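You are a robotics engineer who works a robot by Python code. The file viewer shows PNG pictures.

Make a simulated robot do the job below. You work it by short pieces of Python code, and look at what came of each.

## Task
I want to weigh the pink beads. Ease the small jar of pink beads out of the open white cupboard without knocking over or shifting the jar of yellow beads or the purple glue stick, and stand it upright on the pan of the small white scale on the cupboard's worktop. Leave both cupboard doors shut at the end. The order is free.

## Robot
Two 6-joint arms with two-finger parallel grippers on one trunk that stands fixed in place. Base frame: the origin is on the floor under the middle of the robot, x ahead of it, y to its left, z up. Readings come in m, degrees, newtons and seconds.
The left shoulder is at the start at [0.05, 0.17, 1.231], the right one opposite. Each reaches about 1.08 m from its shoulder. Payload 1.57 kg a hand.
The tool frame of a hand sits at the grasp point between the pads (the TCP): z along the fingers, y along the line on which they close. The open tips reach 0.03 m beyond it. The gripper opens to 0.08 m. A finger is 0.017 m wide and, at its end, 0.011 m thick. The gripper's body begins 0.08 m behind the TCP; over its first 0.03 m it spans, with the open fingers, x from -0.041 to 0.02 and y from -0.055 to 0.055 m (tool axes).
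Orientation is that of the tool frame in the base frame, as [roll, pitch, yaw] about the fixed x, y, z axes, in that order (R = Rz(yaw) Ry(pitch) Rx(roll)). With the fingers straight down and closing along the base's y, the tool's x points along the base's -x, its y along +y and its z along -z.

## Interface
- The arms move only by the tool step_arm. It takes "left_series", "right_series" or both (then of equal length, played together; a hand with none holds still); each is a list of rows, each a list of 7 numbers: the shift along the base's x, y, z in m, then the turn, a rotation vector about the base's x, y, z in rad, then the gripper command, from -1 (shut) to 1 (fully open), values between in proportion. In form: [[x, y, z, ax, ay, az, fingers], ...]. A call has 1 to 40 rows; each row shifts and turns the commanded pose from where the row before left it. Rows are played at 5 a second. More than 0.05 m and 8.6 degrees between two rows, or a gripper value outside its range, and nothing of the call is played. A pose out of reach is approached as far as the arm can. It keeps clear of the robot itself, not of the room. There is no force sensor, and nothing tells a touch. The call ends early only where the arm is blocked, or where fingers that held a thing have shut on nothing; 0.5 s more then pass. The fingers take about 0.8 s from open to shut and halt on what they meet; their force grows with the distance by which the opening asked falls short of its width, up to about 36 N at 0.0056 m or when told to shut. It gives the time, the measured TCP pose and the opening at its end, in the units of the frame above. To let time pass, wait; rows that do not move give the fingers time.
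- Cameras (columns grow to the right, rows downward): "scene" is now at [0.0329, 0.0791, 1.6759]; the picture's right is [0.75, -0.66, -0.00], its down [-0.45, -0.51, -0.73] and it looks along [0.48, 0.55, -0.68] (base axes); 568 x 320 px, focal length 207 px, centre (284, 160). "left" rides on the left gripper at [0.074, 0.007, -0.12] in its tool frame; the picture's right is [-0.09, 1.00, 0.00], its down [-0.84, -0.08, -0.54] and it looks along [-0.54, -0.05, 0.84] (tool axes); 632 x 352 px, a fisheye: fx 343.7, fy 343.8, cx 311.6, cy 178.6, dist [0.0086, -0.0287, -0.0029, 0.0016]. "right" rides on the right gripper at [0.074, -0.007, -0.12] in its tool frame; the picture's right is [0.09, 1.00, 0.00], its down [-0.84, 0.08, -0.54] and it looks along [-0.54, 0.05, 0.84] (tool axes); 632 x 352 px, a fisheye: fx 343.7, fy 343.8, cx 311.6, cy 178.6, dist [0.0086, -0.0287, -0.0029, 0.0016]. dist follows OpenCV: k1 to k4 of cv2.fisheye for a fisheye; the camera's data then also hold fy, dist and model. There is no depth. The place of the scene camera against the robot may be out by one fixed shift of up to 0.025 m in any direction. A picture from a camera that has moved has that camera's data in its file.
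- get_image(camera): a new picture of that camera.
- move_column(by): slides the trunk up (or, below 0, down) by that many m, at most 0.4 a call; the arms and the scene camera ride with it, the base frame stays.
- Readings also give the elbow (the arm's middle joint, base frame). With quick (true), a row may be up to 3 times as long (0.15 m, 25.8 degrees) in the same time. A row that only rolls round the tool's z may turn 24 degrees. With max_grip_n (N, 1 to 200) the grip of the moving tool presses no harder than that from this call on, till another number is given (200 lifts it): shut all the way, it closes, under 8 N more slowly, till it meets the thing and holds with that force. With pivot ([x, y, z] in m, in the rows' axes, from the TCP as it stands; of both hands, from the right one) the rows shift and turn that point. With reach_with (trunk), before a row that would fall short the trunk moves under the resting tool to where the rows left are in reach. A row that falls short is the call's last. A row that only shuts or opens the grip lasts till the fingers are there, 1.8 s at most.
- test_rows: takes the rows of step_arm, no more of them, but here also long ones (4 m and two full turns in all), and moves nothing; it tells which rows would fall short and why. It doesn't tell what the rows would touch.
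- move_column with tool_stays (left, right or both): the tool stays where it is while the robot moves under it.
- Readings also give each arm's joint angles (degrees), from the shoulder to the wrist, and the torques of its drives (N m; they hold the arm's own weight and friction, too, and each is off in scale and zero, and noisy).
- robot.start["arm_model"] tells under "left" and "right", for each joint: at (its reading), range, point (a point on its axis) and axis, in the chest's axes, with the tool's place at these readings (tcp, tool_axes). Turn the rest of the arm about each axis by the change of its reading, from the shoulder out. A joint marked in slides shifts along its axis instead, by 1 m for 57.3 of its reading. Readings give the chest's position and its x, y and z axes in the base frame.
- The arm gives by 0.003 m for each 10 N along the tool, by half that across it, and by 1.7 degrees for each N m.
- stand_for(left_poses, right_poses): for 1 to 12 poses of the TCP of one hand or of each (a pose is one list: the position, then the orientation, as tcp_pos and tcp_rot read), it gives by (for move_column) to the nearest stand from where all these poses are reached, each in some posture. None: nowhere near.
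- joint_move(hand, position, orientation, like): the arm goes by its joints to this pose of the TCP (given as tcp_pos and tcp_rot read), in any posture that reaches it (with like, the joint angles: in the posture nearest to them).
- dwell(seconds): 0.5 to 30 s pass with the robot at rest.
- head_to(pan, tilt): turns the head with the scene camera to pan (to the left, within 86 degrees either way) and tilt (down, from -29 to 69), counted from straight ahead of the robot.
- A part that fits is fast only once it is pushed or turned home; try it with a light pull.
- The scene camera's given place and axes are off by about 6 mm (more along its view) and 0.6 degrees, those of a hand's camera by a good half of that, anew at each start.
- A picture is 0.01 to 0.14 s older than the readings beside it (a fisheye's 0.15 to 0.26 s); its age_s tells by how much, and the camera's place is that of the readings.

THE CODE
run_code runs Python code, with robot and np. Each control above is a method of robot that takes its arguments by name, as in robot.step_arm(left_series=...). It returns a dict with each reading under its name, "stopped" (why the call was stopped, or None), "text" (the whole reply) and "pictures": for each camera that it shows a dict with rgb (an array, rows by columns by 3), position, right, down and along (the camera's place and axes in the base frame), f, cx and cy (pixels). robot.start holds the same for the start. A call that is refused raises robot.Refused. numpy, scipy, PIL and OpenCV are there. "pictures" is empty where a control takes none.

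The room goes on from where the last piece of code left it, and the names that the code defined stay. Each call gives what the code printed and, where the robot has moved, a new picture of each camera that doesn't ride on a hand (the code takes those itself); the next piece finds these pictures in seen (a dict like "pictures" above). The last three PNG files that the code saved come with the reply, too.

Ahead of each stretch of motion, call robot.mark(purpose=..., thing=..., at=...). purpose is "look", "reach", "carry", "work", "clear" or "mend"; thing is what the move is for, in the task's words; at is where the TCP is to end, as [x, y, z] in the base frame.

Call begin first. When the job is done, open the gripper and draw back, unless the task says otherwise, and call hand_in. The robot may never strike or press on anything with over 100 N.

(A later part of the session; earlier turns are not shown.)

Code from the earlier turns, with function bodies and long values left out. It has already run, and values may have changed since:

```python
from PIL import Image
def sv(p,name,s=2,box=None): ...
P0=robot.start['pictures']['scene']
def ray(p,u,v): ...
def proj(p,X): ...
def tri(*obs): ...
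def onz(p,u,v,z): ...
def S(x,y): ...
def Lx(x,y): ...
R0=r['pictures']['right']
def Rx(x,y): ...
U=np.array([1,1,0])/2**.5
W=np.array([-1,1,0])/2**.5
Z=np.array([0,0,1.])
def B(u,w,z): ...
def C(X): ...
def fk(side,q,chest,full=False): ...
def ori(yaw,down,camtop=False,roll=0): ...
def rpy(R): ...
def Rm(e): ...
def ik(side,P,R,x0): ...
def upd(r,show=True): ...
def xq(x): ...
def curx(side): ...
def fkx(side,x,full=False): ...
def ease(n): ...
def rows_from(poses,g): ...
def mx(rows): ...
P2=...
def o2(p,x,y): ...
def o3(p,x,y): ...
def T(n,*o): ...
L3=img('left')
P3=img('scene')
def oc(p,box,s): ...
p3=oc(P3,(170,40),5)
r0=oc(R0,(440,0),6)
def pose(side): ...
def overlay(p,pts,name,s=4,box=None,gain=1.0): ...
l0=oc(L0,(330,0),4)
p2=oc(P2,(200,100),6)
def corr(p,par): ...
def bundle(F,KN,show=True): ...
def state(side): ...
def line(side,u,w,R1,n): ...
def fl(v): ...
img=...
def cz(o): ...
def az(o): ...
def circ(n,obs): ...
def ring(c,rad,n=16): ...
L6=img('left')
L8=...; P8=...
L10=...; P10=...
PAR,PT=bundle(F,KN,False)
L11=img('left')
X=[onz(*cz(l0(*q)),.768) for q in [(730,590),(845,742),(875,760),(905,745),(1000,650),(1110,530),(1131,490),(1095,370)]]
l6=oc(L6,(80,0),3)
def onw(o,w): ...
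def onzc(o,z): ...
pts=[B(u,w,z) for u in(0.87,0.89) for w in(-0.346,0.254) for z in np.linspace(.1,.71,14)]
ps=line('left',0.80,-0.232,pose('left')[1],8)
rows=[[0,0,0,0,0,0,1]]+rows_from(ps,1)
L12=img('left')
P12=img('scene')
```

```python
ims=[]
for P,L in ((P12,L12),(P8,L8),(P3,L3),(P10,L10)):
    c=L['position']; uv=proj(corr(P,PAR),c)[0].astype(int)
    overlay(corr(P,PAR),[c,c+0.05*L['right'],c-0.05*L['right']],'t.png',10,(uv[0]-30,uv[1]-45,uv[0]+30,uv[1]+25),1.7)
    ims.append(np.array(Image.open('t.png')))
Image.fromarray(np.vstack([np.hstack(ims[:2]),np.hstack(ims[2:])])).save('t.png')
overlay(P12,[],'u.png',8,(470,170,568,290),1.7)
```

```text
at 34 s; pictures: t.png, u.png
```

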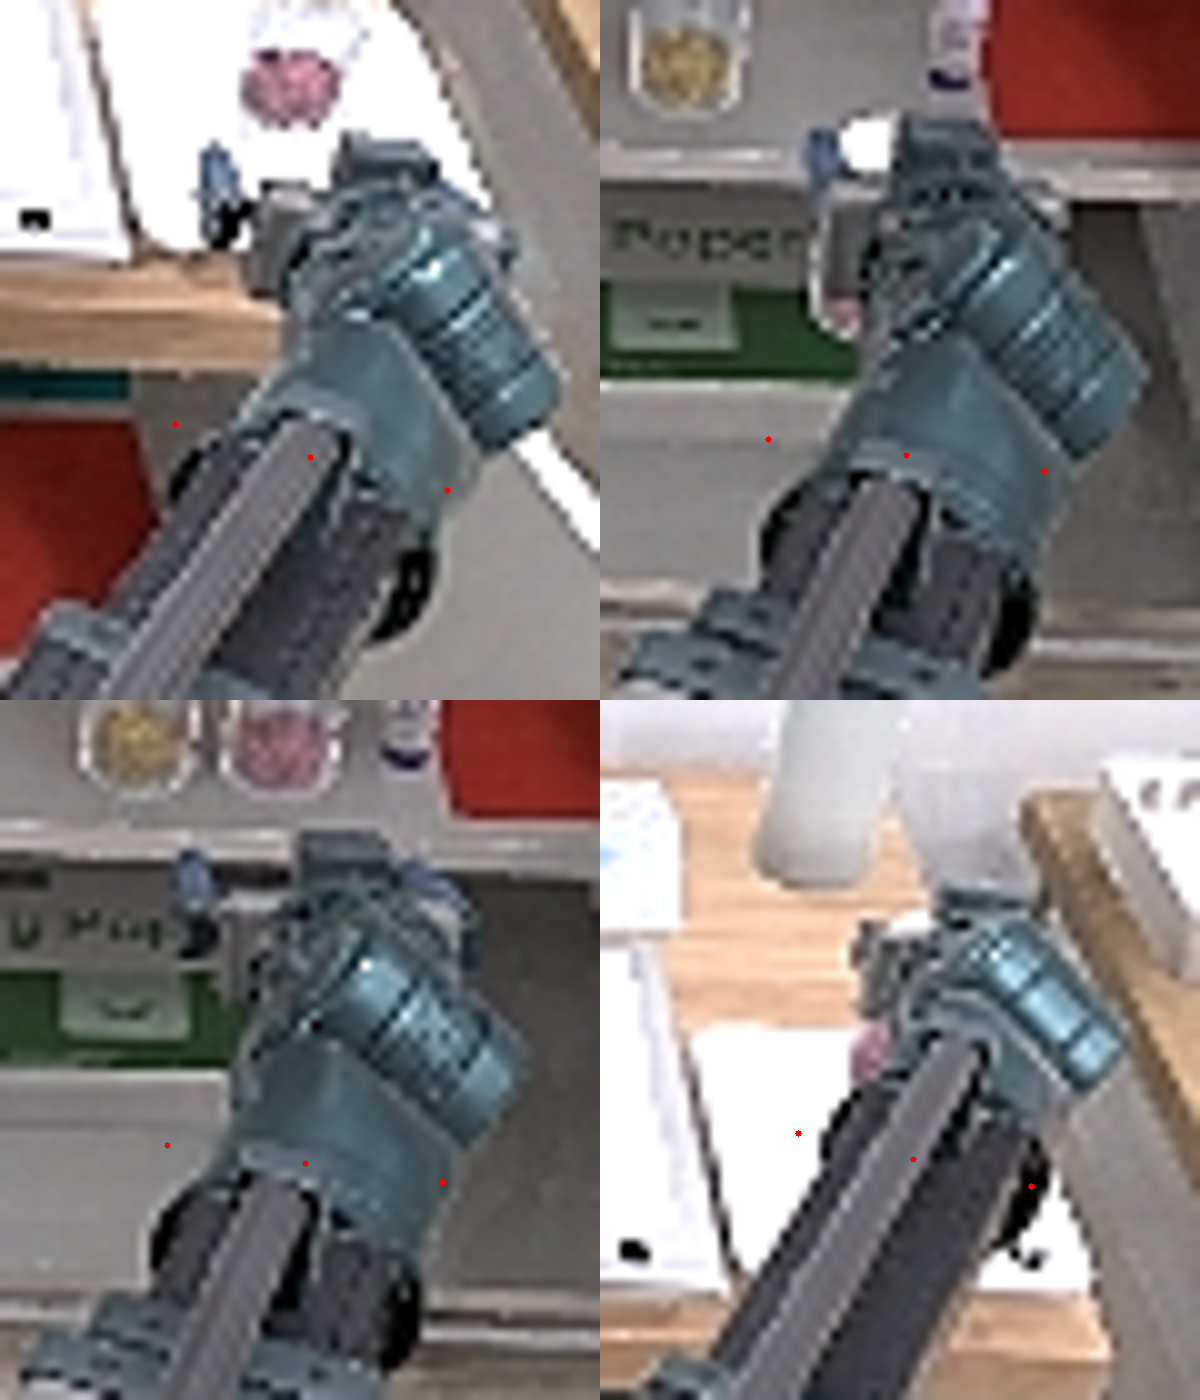

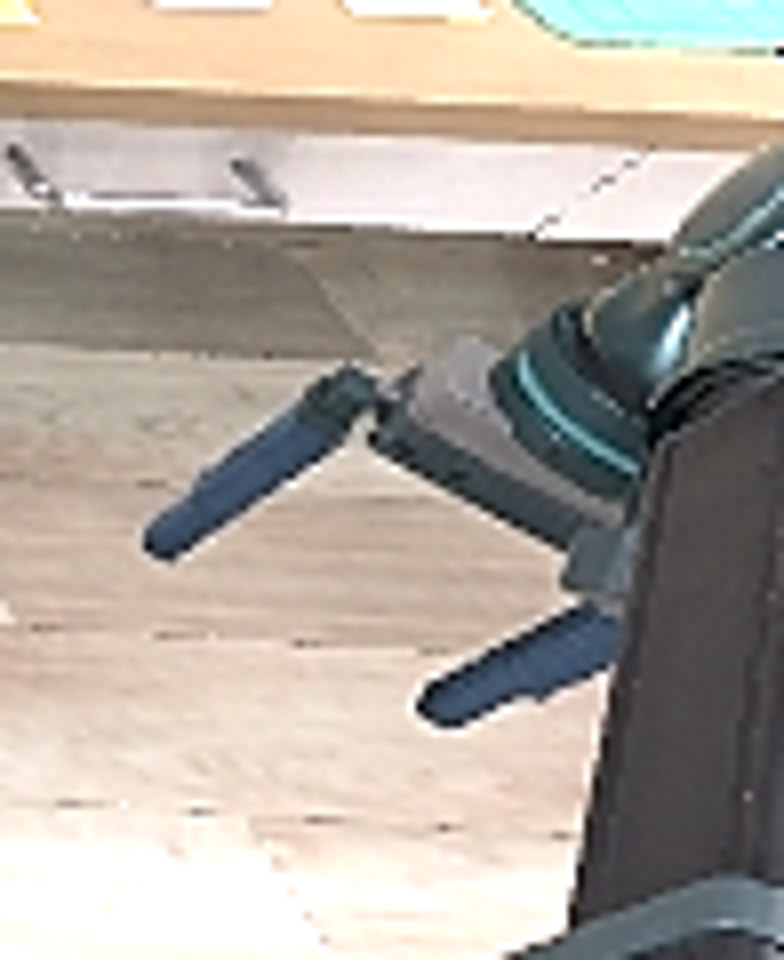

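```python
import itertools
def boxpts(x,y,z,st=0.006):
    g=[np.linspace(a,b,max(2,int((b-a)/st)+1)) for a,b in(x,y,z)]; return np.array(list(itertools.product(*g)))
HP=dict(tip=boxpts((-.0085,.0085),(-.011,.011),(0.0,.03),.004),fing=boxpts((-.009,.009),(-.018,.018),(-.08,0)),
 body=np.vstack([boxpts((-.02,.02),(-.05,.05),(-.11,-.08)),boxpts((-.041,.02),(-.02,.02),(-.11,-.08)),boxpts((-.04,.04),(-.04,.04),(-.25,-.11),.012)]),cam=boxpts((.04,.097),(-.03,.03),(-.145,-.1)))
MC=np.stack([U,W,Z])
def dbox(P,lo,hi):
    d=np.maximum(np.array(lo)-P,P-np.array(hi)); return (np.linalg.norm(np.maximum(d,0),axis=1)+np.minimum(d.max(1),0)).min()
HG=dict(left=np.array([0.870,0.258]),right=np.array([0.867,-0.352])); SG=dict(left=1,right=-1)
def en(side,phi):
    f=np.radians(phi); s=SG[side]; return np.array([-np.sin(f),-s*np.cos(f)]),np.array([-np.cos(f),s*np.sin(f)])
def clear(Pt,R,ang):
    out={}
    for k,h in HP.items():
        P=(Pt+h@R.T)@MC.T; o=dict(top=dbox(P,[.846,-.356,.711],[1.45,.264,.772*0+.75]),desk=dbox(P,[.683,-2,.72],[1.45,-.447,.75]),leg=dbox(P,[.70,-.53,0],[1.45,-.46,.72]),wall=0.5-P[:,1].max())
        for s,phi in ang.items():
            e,n=en(s,phi); Q=np.stack([(P[:,:2]-HG[s])@e,(P[:,:2]-HG[s])@n,P[:,2]],1)
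            o['door'+s[0]]=dbox(Q,[0,-.018,.09],[.299,0,.708]); o['hdl'+s[0]]=min(dbox(Q,[.247,.034,.49],[.261,.048,.669]),dbox(Q,[.247,0,.49],[.261,.048,.655]))
        for kk,v in o.items():
            if v<0.03: out[k+'-'+kk]=round(float(v)*1000)
    return out
def tippose(tip,psi,pitch,zw):
    R=ori(45+psi,pitch); P=B(tip[0],tip[1],0)-0.03*R[:,2]; P[2]=zw+0.22*R[2,2]; return P,R
def doorpose(side,phi,r,psi,pitch,zw,gap=0):
    e,n=en(side,phi); R=ori(45+psi,pitch); nb=B(*n,0)
    off=abs(R[:,0]@nb)*.0085+abs(R[:,1]@nb)*.010
    return tippose(HG[side]+r*e+(off+gap)*n,psi,pitch,zw)
for s,k in (('left','ldoorO'),('right','rdoorO')):
    d=PT[k][:2]-HG[s]; print(s,np.degrees(np.arctan2(-d[0],-SG[s]*d[1])),np.hypot(*d))
ZW=0.86
def Lsw(phi,gap=0,zw=None): return doorpose('left',phi,0.19,np.interp(phi,[0,60,106],[-10,-42,-48]),np.interp(phi,[0,60,106],[54,57,58]),zw or ZW,gap)
def Rsw(phi,gap=0,zw=None): return doorpose('right',phi,np.interp(phi,[0,25,95,106],[.205,.205,.268,.272]),np.interp(phi,[0,60,106],[8,38,48]),np.interp(phi,[0,15,55,106],[54,54,45,44.5]),zw or ZW,gap)
x=[70,3,60,-80,-90,.86]
for phi,gap in [(106,.025)]+[(p,0) for p in (106,90,75,60,45,30,15,5,0)]:
    P,R=Lsw(phi,gap); x,c=ik('left',P,R,x); print(phi,np.round(C(P+.03*R[:,2]),3),'wrist',np.round(C(P-.22*R[:,2])[:2],3),np.round(x[:5],1),clear(P,R,dict(left=phi,right=105)))
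x=[10,10,60,-80,90,.86]
for phi,gap in [(105.2,.03)]+[(p,0) for p in (105.2,90,75,60,45,30,15,5,0)]:
    P,R=Rsw(phi,gap); x,c=ik('right',P,R,x); print(phi,np.round(C(P+.03*R[:,2]),3),'wrist',np.round(C(P-.22*R[:,2])[:2],3),np.round(x[:5],1),clear(P,R,dict(left=0,right=phi)))
```

```text
left 106.10279670727165 0.29736882352875177
right 105.20663939096586 0.29938240587097537
106 [0.698 0.346 0.648] wrist [0.609 0.445] [ 83.5  10.2  32.  -88.1 -87. ] {'tip-doorl': 24, 'fing-doorl': 26, 'fing-hdll': 24, 'body-wall': -8, 'cam-wall': 4}
106 [0.691 0.322 0.648] wrist [0.602 0.421] [ 82.    9.1  31.9 -87.4 -85.8] {'tip-doorl': -1, 'fing-doorl': 1, 'body-wall': 16, 'body-doorl': 25, 'cam-wall': 28}
90 [0.68  0.27  0.649] wrist [0.587 0.366] [ 78.2   6.6  31.9 -84.2 -80.8] {'tip-doorl': -1, 'fing-doorl': 6, 'fing-hdll': 28}
75 [0.684 0.22  0.65 ] wrist [0.586 0.313] [ 73.    5.   31.4 -80.4 -74.7] {'tip-doorl': -1, 'fing-doorl': 9, 'fing-hdll': 29}
60 [0.701 0.172 0.65 ] wrist [0.599 0.263] [ 66.9   4.4  30.3 -76.1 -67.7] {'tip-doorl': 0, 'fing-doorl': 13}
45 [0.729 0.13  0.652] wrist [0.614 0.208] [ 60.    4.2  26.8 -68.6 -54.2] {'tip-doorl': 0, 'fing-doorl': 14}
30 [0.768 0.097 0.654] wrist [0.641 0.159] [ 53.8   5.2  21.4 -62.3 -40.1] {'tip-doorl': 0, 'fing-doorl': 16}
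15 [0.814 0.076 0.656] wrist [0.676 0.121] [ 49.    7.   14.8 -57.6 -26.3] {'tip-doorl': 0, 'fing-doorl': 16}
5 [0.845 0.069 0.657] wrist [0.703 0.101] [ 46.8   8.4  10.2 -55.5 -17.6] {'tip-top': 26, 'tip-doorl': 0, 'fing-top': 20, 'fing-doorl': 16}
0 [0.861 0.068 0.658] wrist [0.717 0.094] [ 45.9   9.2   7.8 -54.7 -13.4] {'tip-top': 24, 'tip-doorl': 0, 'fing-top': 7, 'fing-doorl': 16, 'body-top': 24}
105.2 [ 0.616 -0.463  0.685] wrist [ 0.496 -0.596] [ -7.8  18.8  45.4 -86.4 273.5] {'tip-doorr': 29, 'tip-hdlr': 15}
105.2 [ 0.608 -0.434  0.685] wrist [ 0.488 -0.567] [ -9.3  17.4  45.3 -85.4 274.6] {'tip-doorr': -1, 'tip-hdlr': 17, 'fing-doorr': 6}
90 [ 0.603 -0.363  0.684] wrist [ 0.477 -0.488] [-14.3  14.4  44.4 -79.5 280.5] {'tip-doorr': -1, 'tip-hdlr': 14, 'fing-doorr': 10}
75 [ 0.623 -0.297  0.684] wrist [ 0.489 -0.414] [-20.7  13.1  42.5 -72.9 287.8] {'tip-doorr': -1, 'tip-hdlr': 15, 'fing-doorr': 13, 'fing-hdlr': 30}
60 [ 0.658 -0.242  0.683] wrist [ 0.518 -0.351] [-27.1  13.3  39.7 -66.7 295.5] {'tip-doorr': 0, 'tip-hdlr': 21, 'fing-doorr': 17, 'fing-hdlr': 29}
45 [ 0.703 -0.2    0.676] wrist [ 0.557 -0.286] [-33.5  14.6  31.8 -59.7 309.2] {'tip-doorr': 0, 'tip-hdlr': 20, 'fing-doorr': 17, 'fing-hdlr': 24}
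30 [ 0.756 -0.174  0.667] wrist [ 0.61  -0.236] [-38.4  17.1  22.1 -56.5 323.6] {'tip-doorr': 0, 'tip-hdlr': 27, 'fing-doorr': 18, 'fing-hdlr': 23}
15 [ 0.807 -0.156  0.658] wrist [ 0.666 -0.195] [-42.   20.1  13.  -56.1 337.5] {'tip-doorr': 0, 'fing-doorr': 17, 'fing-hdlr': 25}
5 [ 0.841 -0.148  0.658] wrist [ 0.697 -0.175] [-43.6  21.8   8.5 -54.9 345.4] {'tip-top': 27, 'tip-doorr': 0, 'fing-top': 23, 'fing-doorr': 16, 'fing-hdlr': 28}
0 [ 0.859 -0.147  0.658] wrist [ 0.713 -0.167] [-44.2  22.8   6.4 -54.5 349.1] {'tip-top': 24, 'tip-doorr': 0, 'fing-top': 10, 'fing-doorr': 16, 'fing-hdlr': 29, 'body-top': 26}
at 34 s; pictures: none, as the robot has not moved
```

```python
T('sill',cz(o3(P0,530,680)),cz(o3(P2,417,514)))
T('sill wall',cz(o3(P0,466,695)),cz(o3(P2,329,532)))
T('sill wall2',cz(o3(P0,482,676)),cz(o3(P2,355,512)))
print('baseboard foot',onzc(p3(95,1090),0),onzc(p3(220,810),0))
def Lsw(phi,gap=0,zw=None): return doorpose('left',phi,0.19,np.interp(phi,[0,50,106],[-8,-22,-22]),np.interp(phi,[0,60,106],[54.5,54.5,54.5]),zw or ZW,gap)
x=[70,3,60,-80,-90,.86]
for phi,gap in [(106,.022)]+[(p,0) for p in (106,90,75,60,45,30,15,5,0)]:
    P,R=Lsw(phi,gap); x,c=ik('left',P,R,x); print(phi,np.round(C(P+.03*R[:,2]),3),'wrist',np.round(C(P-.22*R[:,2])[:2],3),np.round(x[:5],1),clear(P,R,dict(left=phi,right=105)))
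P,R=pose('left'); zw=P[2]-.22*R[2,2]; print(zw)
Pg,Rg=Lsw(106,.022,zw)
ps=line('left',*C(Pg)[:2],Rg,18); x=curx('left')
for P,R in ps[::2]:
    x,c=ik('left',P,R,x); print(np.round(C(P+.03*R[:,2]),3),np.round(x[:5],1),clear(P,R,dict(left=106,right=105)))
rows=rows_from(ps,-1); print(mx(rows)); print(robot.test_rows(left_series=rows)['text'])
```

```text
sill [0.4483 0.4355 0.983 ] [0.0004, 0.0004]
sill wall [0.4292 0.5051 0.9761] [0.0002, 0.0002]
sill wall2 [0.4541 0.4991 0.9753] [0.0002, 0.0002]
baseboard foot [0.4672 0.5029 0.    ] [0.7852 0.4823 0.    ]
106 [0.696 0.342 0.656] wrist [0.562 0.396] [ 82.5   6.4  31.6 -72.9 -64.4] {'tip-doorl': 21, 'fing-doorl': 16, 'body-doorl': 26}
106 [0.69  0.321 0.656] wrist [0.556 0.375] [ 81.    5.4  31.2 -72.1 -63.1] {'tip-doorl': -1, 'fing-doorl': -6, 'body-doorl': 26, 'cam-doorl': 26}
90 [0.68  0.27  0.656] wrist [0.545 0.324] [ 76.6   3.3  29.9 -69.9 -59.1] {'tip-doorl': -1, 'fing-doorl': -1, 'body-doorl': 26}
75 [0.683 0.221 0.656] wrist [0.549 0.275] [ 70.9   2.1  27.9 -67.1 -53.6] {'tip-doorl': -1, 'fing-doorl': 4}
60 [0.7   0.173 0.656] wrist [0.565 0.227] [ 64.3   1.9  25.2 -64.1 -47.1] {'tip-doorl': -1, 'fing-doorl': 8, 'fing-hdll': 30}
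45 [0.728 0.131 0.656] wrist [0.592 0.182] [ 57.6   2.7  21.3 -60.9 -38.8] {'tip-doorl': 0, 'fing-doorl': 12}
30 [0.767 0.098 0.656] wrist [0.628 0.139] [ 51.6   4.3  15.6 -57.7 -27.5] {'tip-doorl': 0, 'fing-doorl': 15}
15 [0.814 0.076 0.656] wrist [0.672 0.107] [ 47.5   6.6  10.3 -55.8 -17.8] {'tip-doorl': 0, 'fing-doorl': 17}
5 [0.846 0.069 0.656] wrist [0.703 0.093] [ 45.9   8.4   7.3 -55.2 -12.6] {'tip-top': 27, 'tip-doorl': 0, 'fing-top': 20, 'fing-doorl': 16}
0 [0.862 0.068 0.656] wrist [0.718 0.088] [ 45.4   9.3   5.9 -54.9 -10.2] {'tip-top': 25, 'tip-doorl': 0, 'fing-top': 8, 'fing-doorl': 16, 'body-top': 23}
0.9361532991710977
[ 0.826 -0.236  0.839] [ 12.5   7.2 -42.8 -31.9  47.5] {}
[ 0.819 -0.201  0.832] [ 15.8   5.9 -35.2 -30.8  39.1] {}
[ 0.806 -0.144  0.819] [ 21.8   4.1 -21.3 -30.1  23.7] {}
[ 0.79  -0.072  0.804] [ 30.6   2.3  -2.9 -31.9   2.5] {}
[0.772 0.01  0.788] [ 41.6   1.2  14.3 -37.7 -19. ] {}
[0.753 0.095 0.772] [ 53.5   1.1  25.5 -46.6 -35.9] {}
[0.734 0.177 0.758] [ 64.5   2.1  30.8 -56.1 -47.9] {}
[0.718 0.249 0.746] [ 73.2   3.6  32.3 -64.1 -56.1] {}
[0.705 0.306 0.738] [ 79.2   5.2  32.2 -69.7 -61.4] {'tip-doorl': 24}
[0.696 0.342 0.733] [ 82.5   6.4  31.6 -72.9 -64.4] {'tip-doorl': 30}
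(np.float64(0.04400177203034654), np.float64(2.493313383159509))
every row is in reach
at 34 s; pictures: scene
```

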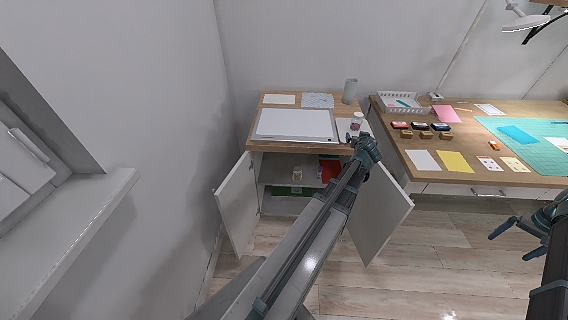

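```python
psL=line('left',*C(Pg)[:2],Rg,18)
P,R=pose('right'); zwr=P[2]-.22*R[2,2]; print(zwr)
PgR,RgR=Rsw(105.2,.08,zwr)
x0=curx('right'); x1,c=ik('right',PgR,RgR,x0); x1[5]=x0[5]; print(x0,x1)
psR=[fkx('right',x0+(x1-x0)*s) for s in ease(18)]
bad=[clear(P,R,dict(left=106,right=105.2)) for P,R in psR]; print(bad, C(psR[-1][0]))
g=np.clip(np.linspace(0.85,-1.7,18),-1,1)
rl=rows_from(psL,g); rr=rows_from(psR,g); print(mx(rl),mx(rr))
t=robot.test_rows(left_series=rl,right_series=rr)['text']; print(t)
if t.startswith('every') and not any(bad):
    robot.mark(purpose='reach',thing='cupboard doors',at=fl(Lsw(106,.022)[0]))
    r=upd(robot.step_arm(left_series=rl,right_series=rr))
    L13=img('left'); R13=img('right'); P13=img('scene')
    def up(p,n): Image.fromarray(p['rgb'][::-1,::-1]).resize((1264,704),Image.BICUBIC).save(n)
    up(L13,'l.png'); up(R13,'r.png'); sv(P13,'s.png',3)
```

```text
0.9369996649209232
[  0.     19.6     0.    -90.      0.      0.938] [ -5.5487  21.0981  45.4598 -88.0588 -88.0907   0.938 ]
[{}, {}, {}, {}, {}, {}, {}, {}, {}, {}, {}, {}, {}, {}, {}, {}, {}, {}, {}] [ 0.6145 -0.5275  0.7845]
(np.float64(0.04400177203034654), np.float64(2.493313383159509)) (np.float64(0.018035462793944735), np.float64(7.5692118172911576))
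every row is in reach
stopped: None t 38.7 chest [0.0003, 0.0006, 0.9372]
  left uwz [0.6806 0.3485 0.7573] rot [-179.8, 35.3, -157.0] open 0.0 q [82.5, 0.0, 2.9, 3.6, 31.5, -73.1, -64.4] tq [-0.33, 0.0, 0.22, 0.15, 0.36, 0.14, 0.04]
  right uwz [ 0.6132 -0.5278  0.7835] rot [179.7, 45.6, -87.5] open 0.0002 q [-5.5, 0.0, 9.3, 11.8, 45.5, -88.2, -88.0] tq [0.18, -0.01, 0.1, 0.35, 0.64, 0.0, 0.0]
at 39 s; pictures: scene, l.png, r.png, s.png
```

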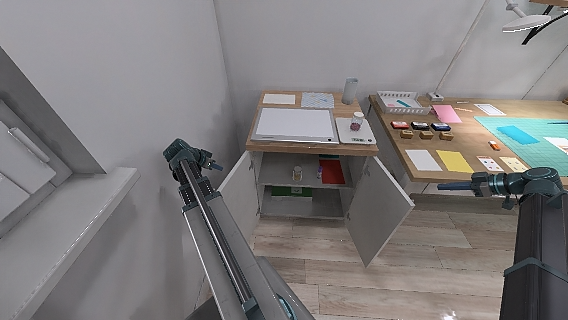

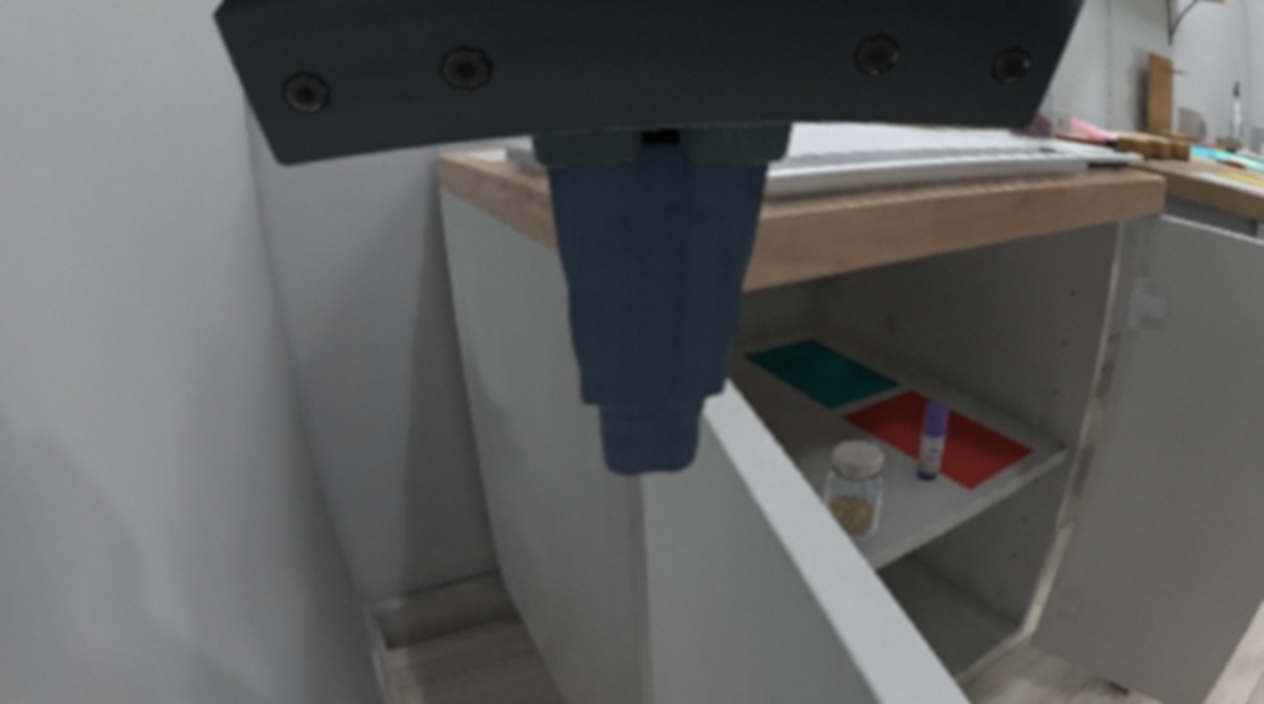

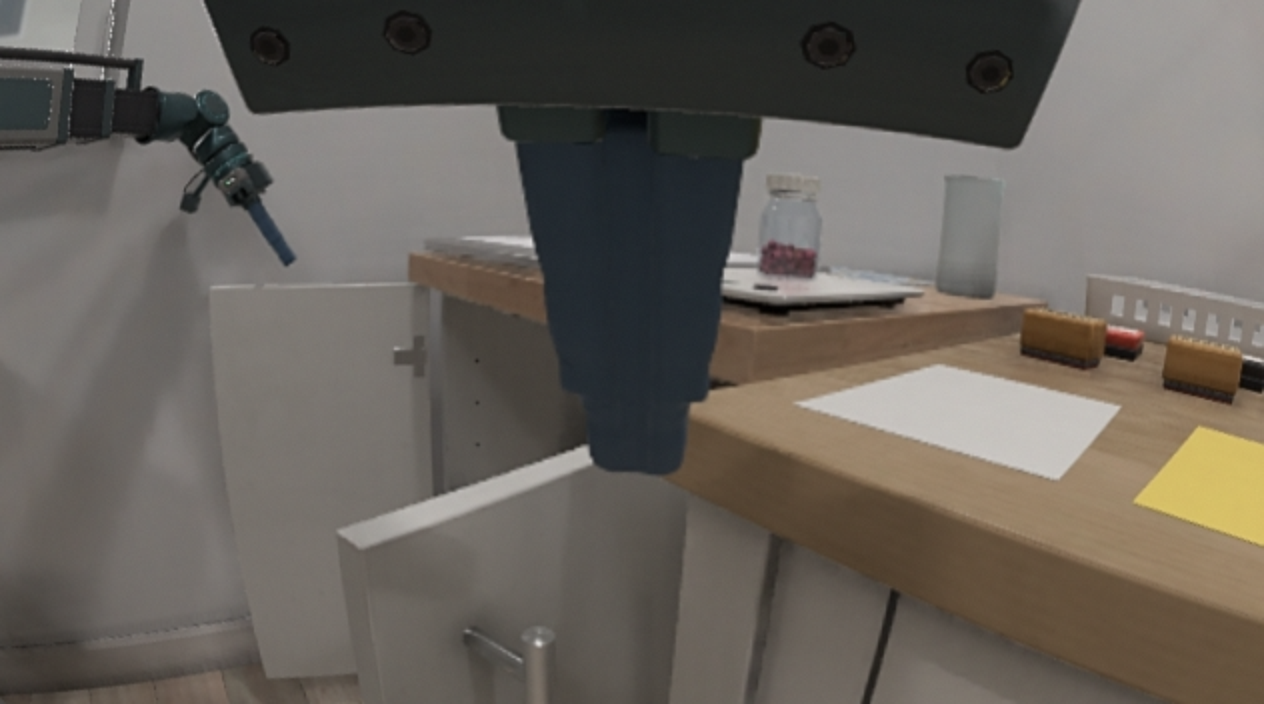

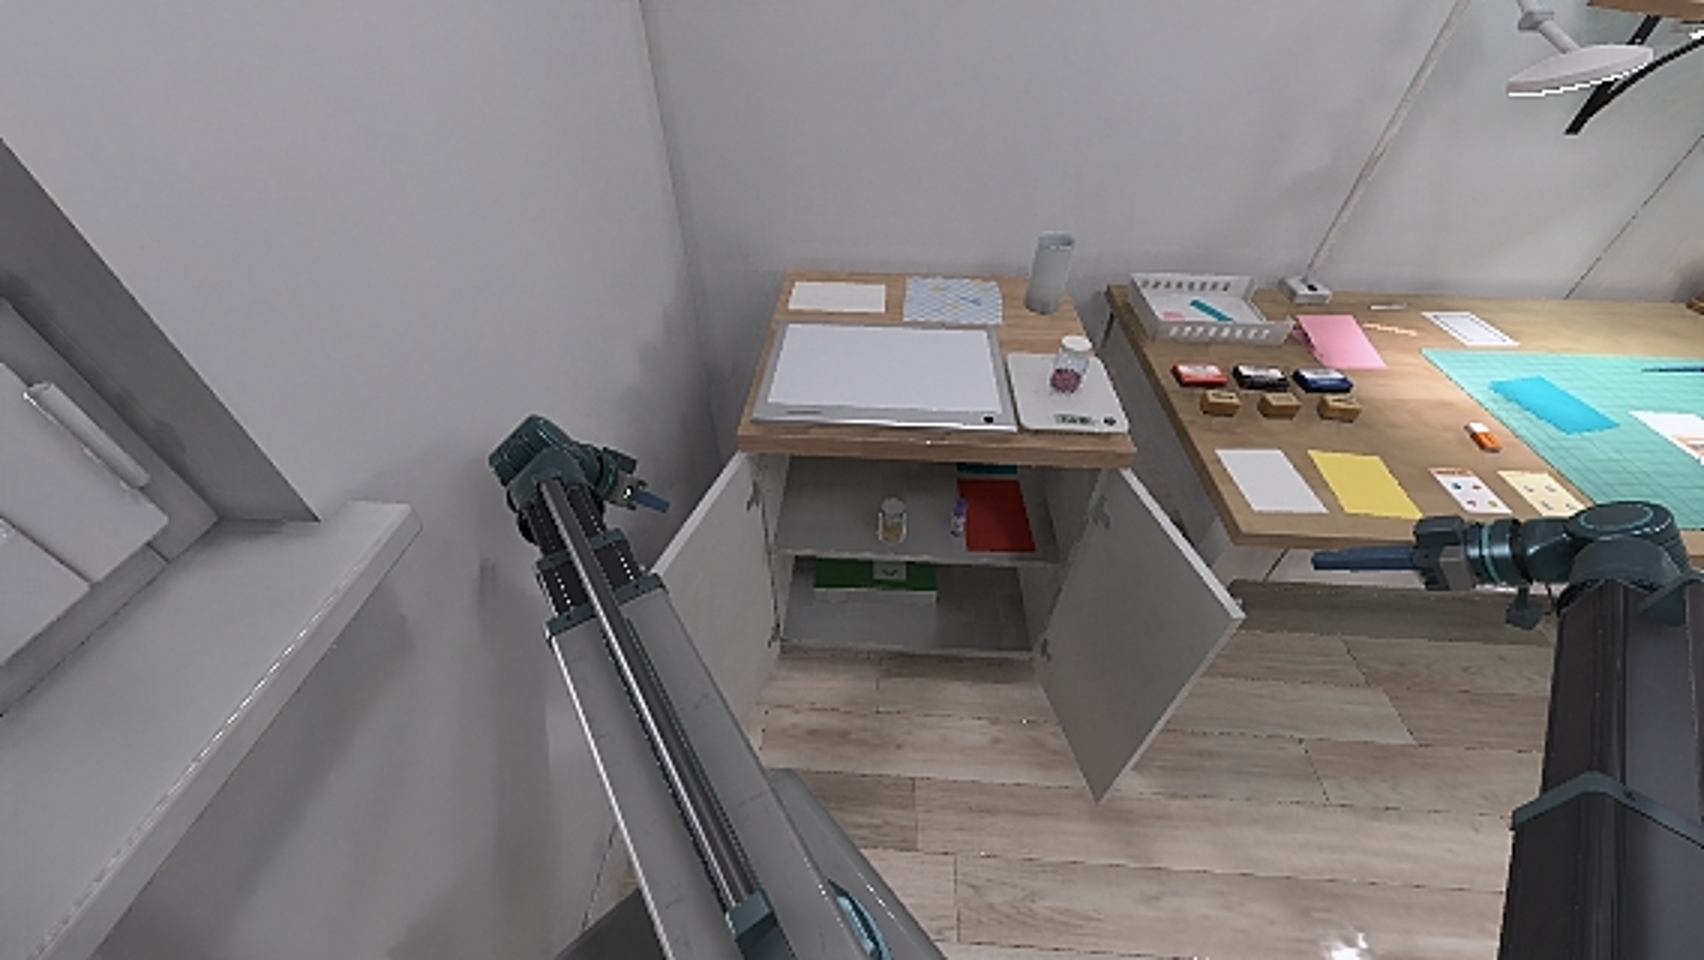

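```python
def ou(p,x,y): return (p,631-(x/2-.5),351-(y/2-.5))
e,n=en('left',106.1)
offs=[(onzc(ou(L13,*q),0.707)[:2]-HG['left'])@n for q in[(704,415),(790,560),(876,700)]]; print('left door outer offset',offs)
print('rdoor corner',onzc(ou(R13,359,549),0.707))
hd=T('handle',cz(ou(R13,538,635)),cz(r0(421,301)),cz(Lx(546,42)))
print('yellow lid',onzc(ou(L13,858,452),0.4916),PT['yel'],'glue',onzc(ou(L13,937,404),0.4925),PT['glue'])
T('shelf corner',cz(ou(L13,1066,448)),cz(o2(L3,112,200)))
print('carcass right front',onw(ou(L13,1109,300),-0.328))
if max(offs)<0.007 and hd[2]<0.674:
    robot.mark(purpose='reach',thing='cupboard doors',at=fl(Lsw(106,.022)[0]))
    r=upd(robot.move_column(by=-0.076))
    L14=img('left'); R14=img('right'); P14=img('scene'); up(L14,'l.png'); up(R14,'r.png')
```

```text
left door outer offset [np.float64(0.0023777862653173902), np.float64(0.001632881816505773), np.float64(0.0004497361357802657)]
rdoor corner [ 0.5755 -0.4403  0.707 ]
handle [ 0.6315 -0.4572  0.6668] [0.0008, 0.0012, 0.0006]
yellow lid [0.9534 0.0076 0.4916] [0.9604 0.004  0.4916] glue [ 0.9752 -0.1284  0.4925] [ 0.9769 -0.1305  0.4925]
shelf corner [ 0.9026 -0.3216  0.4052] [0.0004, 0.0004]
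carcass right front [ 0.8888 -0.328   0.5981]
stopped: None t 40.2 chest [0.001, 0.0012, 0.8618]
  left uwz [0.6797 0.3483 0.6808] rot [-179.7, 35.3, -157.0] open 0.0 q [82.6, 0.0, 2.9, 3.6, 31.6, -73.1, -64.4] tq [-0.37, 0.01, 0.26, 0.31, 0.35, 0.17, 0.03]
  right uwz [ 0.6127 -0.5284  0.707 ] rot [179.7, 45.6, -87.4] open 0.0002 q [-5.4, 0.0, 9.3, 11.8, 45.6, -88.2, -88.0] tq [0.33, 0.0, -0.28, -0.23, 0.6, 0.01, -0.01]
at 40 s; pictures: scene, l.png, r.png
```

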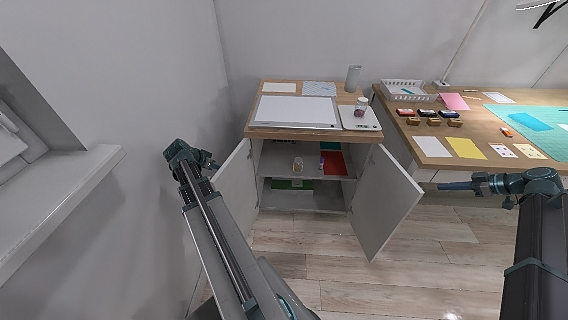

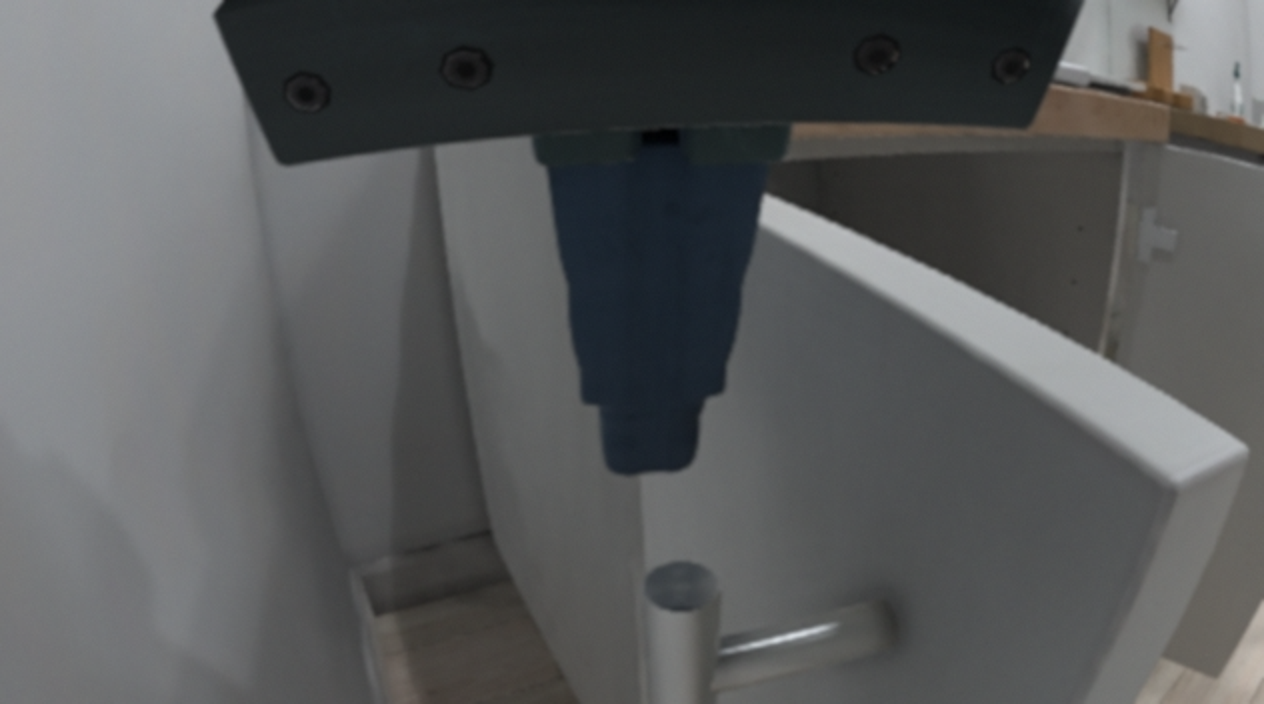

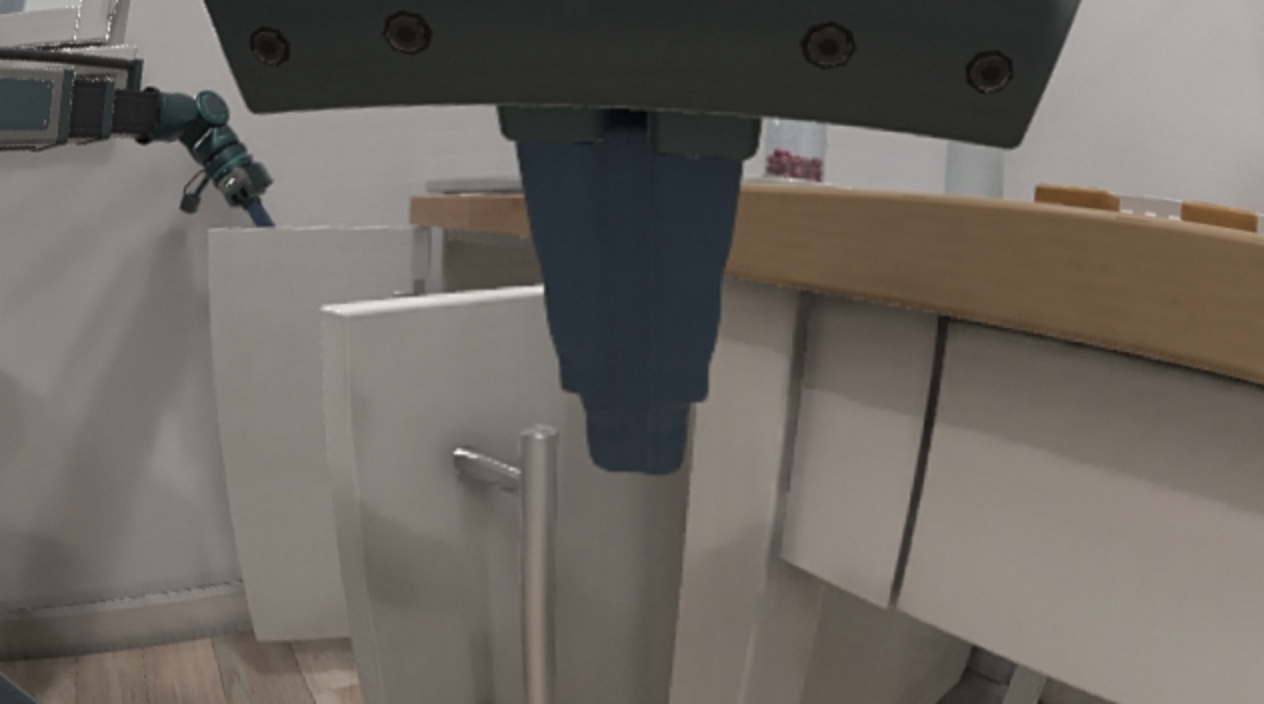

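```python
P,R=pose('left'); zwl=P[2]-.22*R[2,2]; print(zwl)
def ease2(n):
    t=np.linspace(0,1,n+1); return 0.25*t+0.75*(3*t**2-2*t**3)
phis=112.6+(2.0-112.6)*ease2(26)
ps=[(P,R)]+[Lsw(f,0,zwl) for f in phis[1:]]
rows=rows_from(ps,-1); print(mx(rows),rows[0])
t=robot.test_rows(left_series=rows)['text']; print(t)
if t.startswith('every'):
    robot.mark(purpose='work',thing='left cupboard door',at=fl(Lsw(0,0,zwl)[0]))
    r=upd(robot.step_arm(left_series=rows))
    L15=img('left'); R15=img('right'); P15=img('scene'); up(L15,'l.png'); up(R15,'r.png'); sv(P15,'s.png',6,(210,80,440,270))
```

```text
0.860347808586962
(np.float64(0.01987134977270187), np.float64(1.587515248065542)) [0.00442178549205835, -0.0035933726213331907, 0.0004423945485718672, 0.005292621754458107, -0.0015455197797103984, 0.0030331106655520613, -1.0]
every row is in reach
stopped: None t 45.7 chest [0.0005, 0.0003, 0.8634]
  left uwz [0.8391 0.0731 0.6823] rot [179.9, 35.2, -143.6] open 0.0 q [45.6, 0.0, 4.2, 4.8, 6.3, -55.2, -11.1] tq [-0.39, -0.02, -0.33, -0.26, -0.01, 0.61, 0.05]
  right uwz [ 0.6128 -0.5286  0.707 ] rot [179.7, 45.2, -87.4] open 0.0002 q [-5.5, 0.0, 9.3, 11.8, 45.3, -88.1, -88.0] tq [0.12, 0.01, -0.13, -0.04, 0.66, 0.02, 0.0]
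at 46 s; pictures: scene, l.png, r.png, s.png
```

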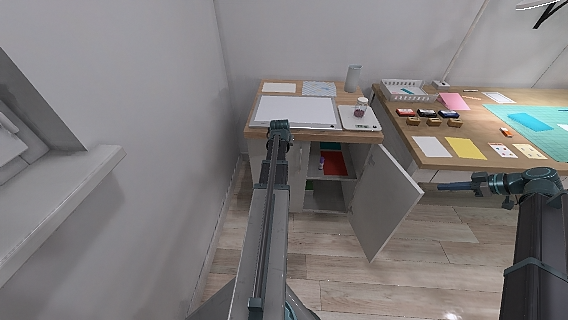

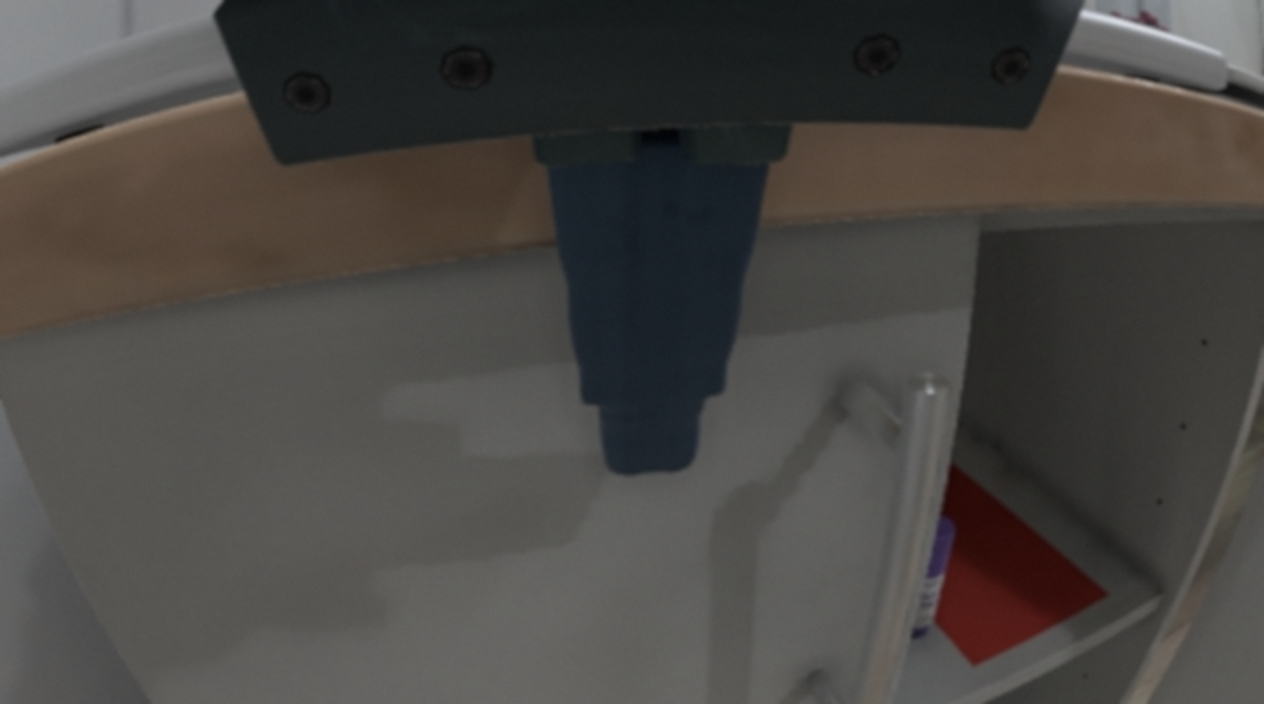

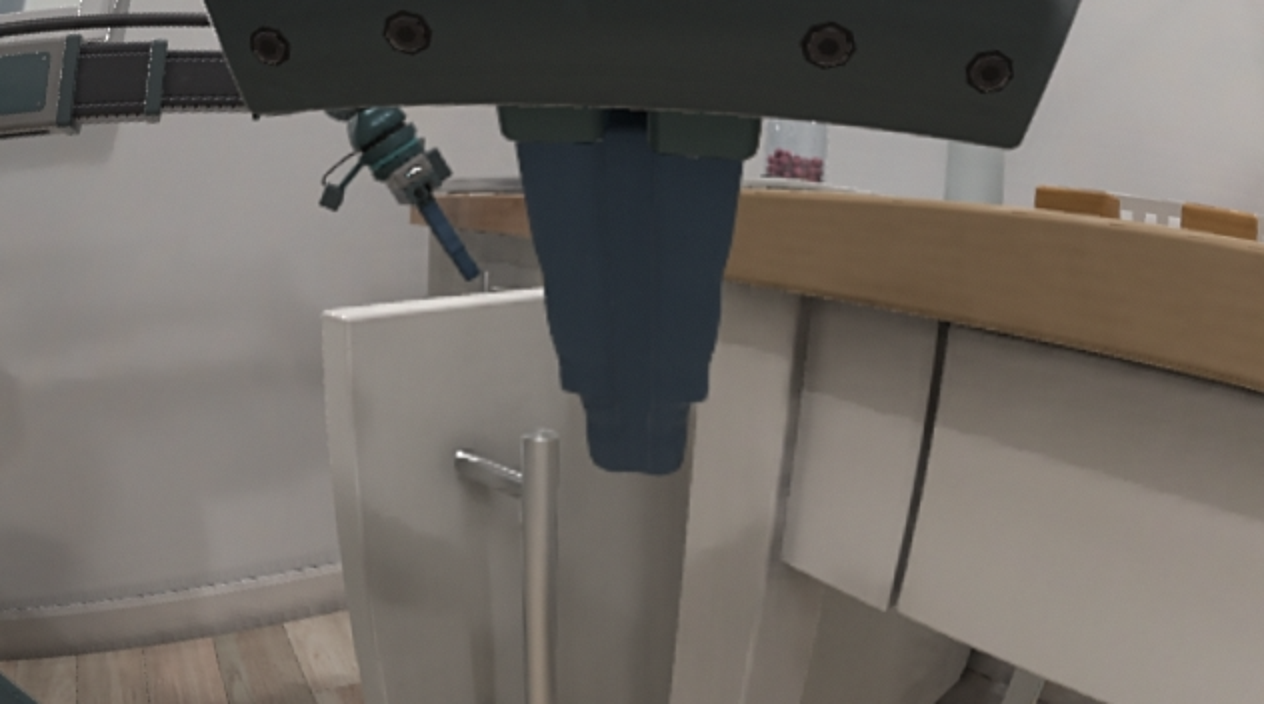

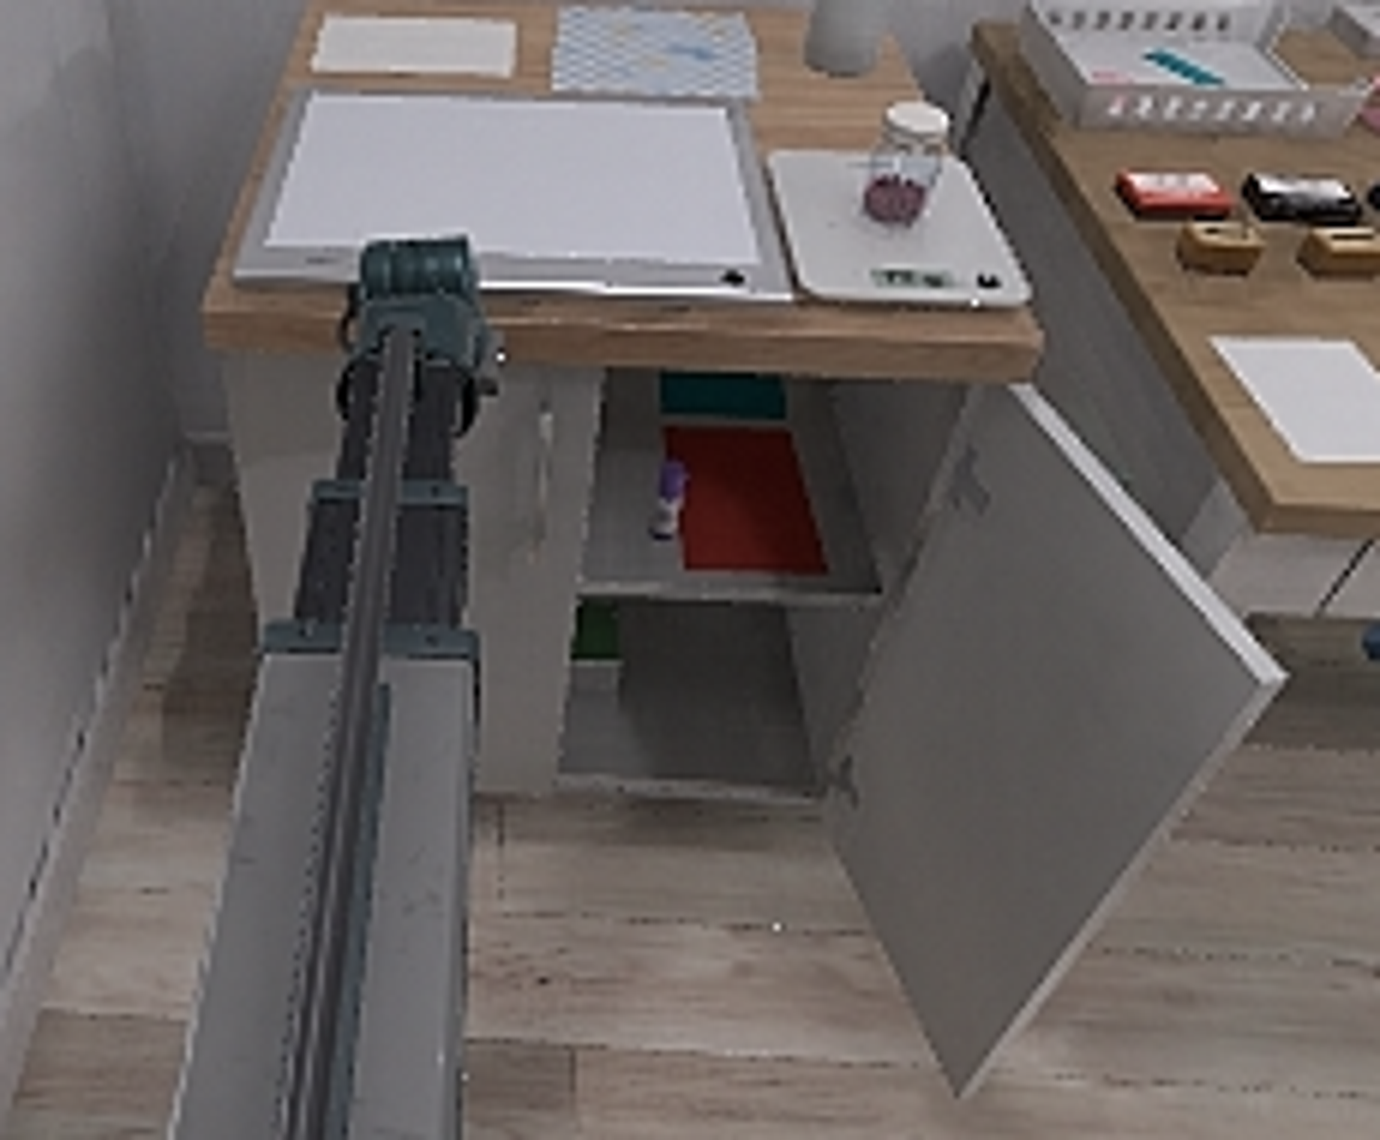

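```python
T('L handle top',cz(ou(L15,930,383)),cz(ou(R15,487,272)))
print('by z',onzc(ou(L15,930,383),0.6668))
a=T('R post foot',cz(ou(R15,459,457)),cz(ou(R13,468,635)),cz(r0(464,180)))
b=T('R handle',cz(ou(R15,541,436)),cz(ou(R13,538,635)),cz(r0(421,301)))
e,n=en('right',105.2); print('handle standoff',(b-a)[:2]@n,'r',(a[:2]-HG['right'])@e,(a[:2]-HG['right'])@n)
print('L post foot',onzc(ou(L15,857,394),a[2]))
print('free edge on w',[onw(ou(L15,*q),-0.043) for q in[(978,240),(955,450),(905,680)]])
print('hinge edge on w',[onw(ou(L15,*q),0.254) for q in[(12,430),(150,695)]])
p15=oc(P15,(210,80),6); zb=T('rdoor bottom',cz(p15(960,1098)),cz(p3(1090,990)),cz(S(872,1043)))
print('door bottom',onzc(p15(553,795),0.08),'carcass bottom',onzc(p15(600,790),0.08))
P,R=pose('left'); print('tip u',((P+HP['tip']@R.T)@U).max())
overlay(R15,[],'r.png',10,(340,190,440,270),1.8)
overlay(P15,[],'s.png',14,(280,170,360,225),1.8)
```

```text
L handle top [ 0.8403 -0.0001  0.6661] [0.0028, 0.0028]
by z [ 0.8446 -0.0029  0.6668]
R post foot [ 0.6215 -0.4194  0.6461] [0.0006, 0.0007, 0.0002]
R handle [ 0.634  -0.4548  0.6636] [0.0011, 0.0008, 0.0004]
handle standoff 0.037469697902076694 r 0.2545993915475011 0.00068178981583561
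L post foot [ 0.8822 -0.0037  0.6461]
free edge on w [array([ 0.8787, -0.043 ,  0.6932]), array([ 0.8766, -0.043 ,  0.6201]), array([ 0.8737, -0.043 ,  0.5027])]
hinge edge on w [array([0.8699, 0.254 , 0.6775]), array([0.87  , 0.254 , 0.5677])]
rdoor bottom [ 0.5835 -0.4269  0.0686] [0.0031, 0.0024, 0.0032]
door bottom [ 0.8808 -0.0428  0.08  ] carcass bottom [ 0.8905 -0.0957  0.08  ]
tip u 0.864660824565267
at 46 s; pictures: r.png, s.png
```

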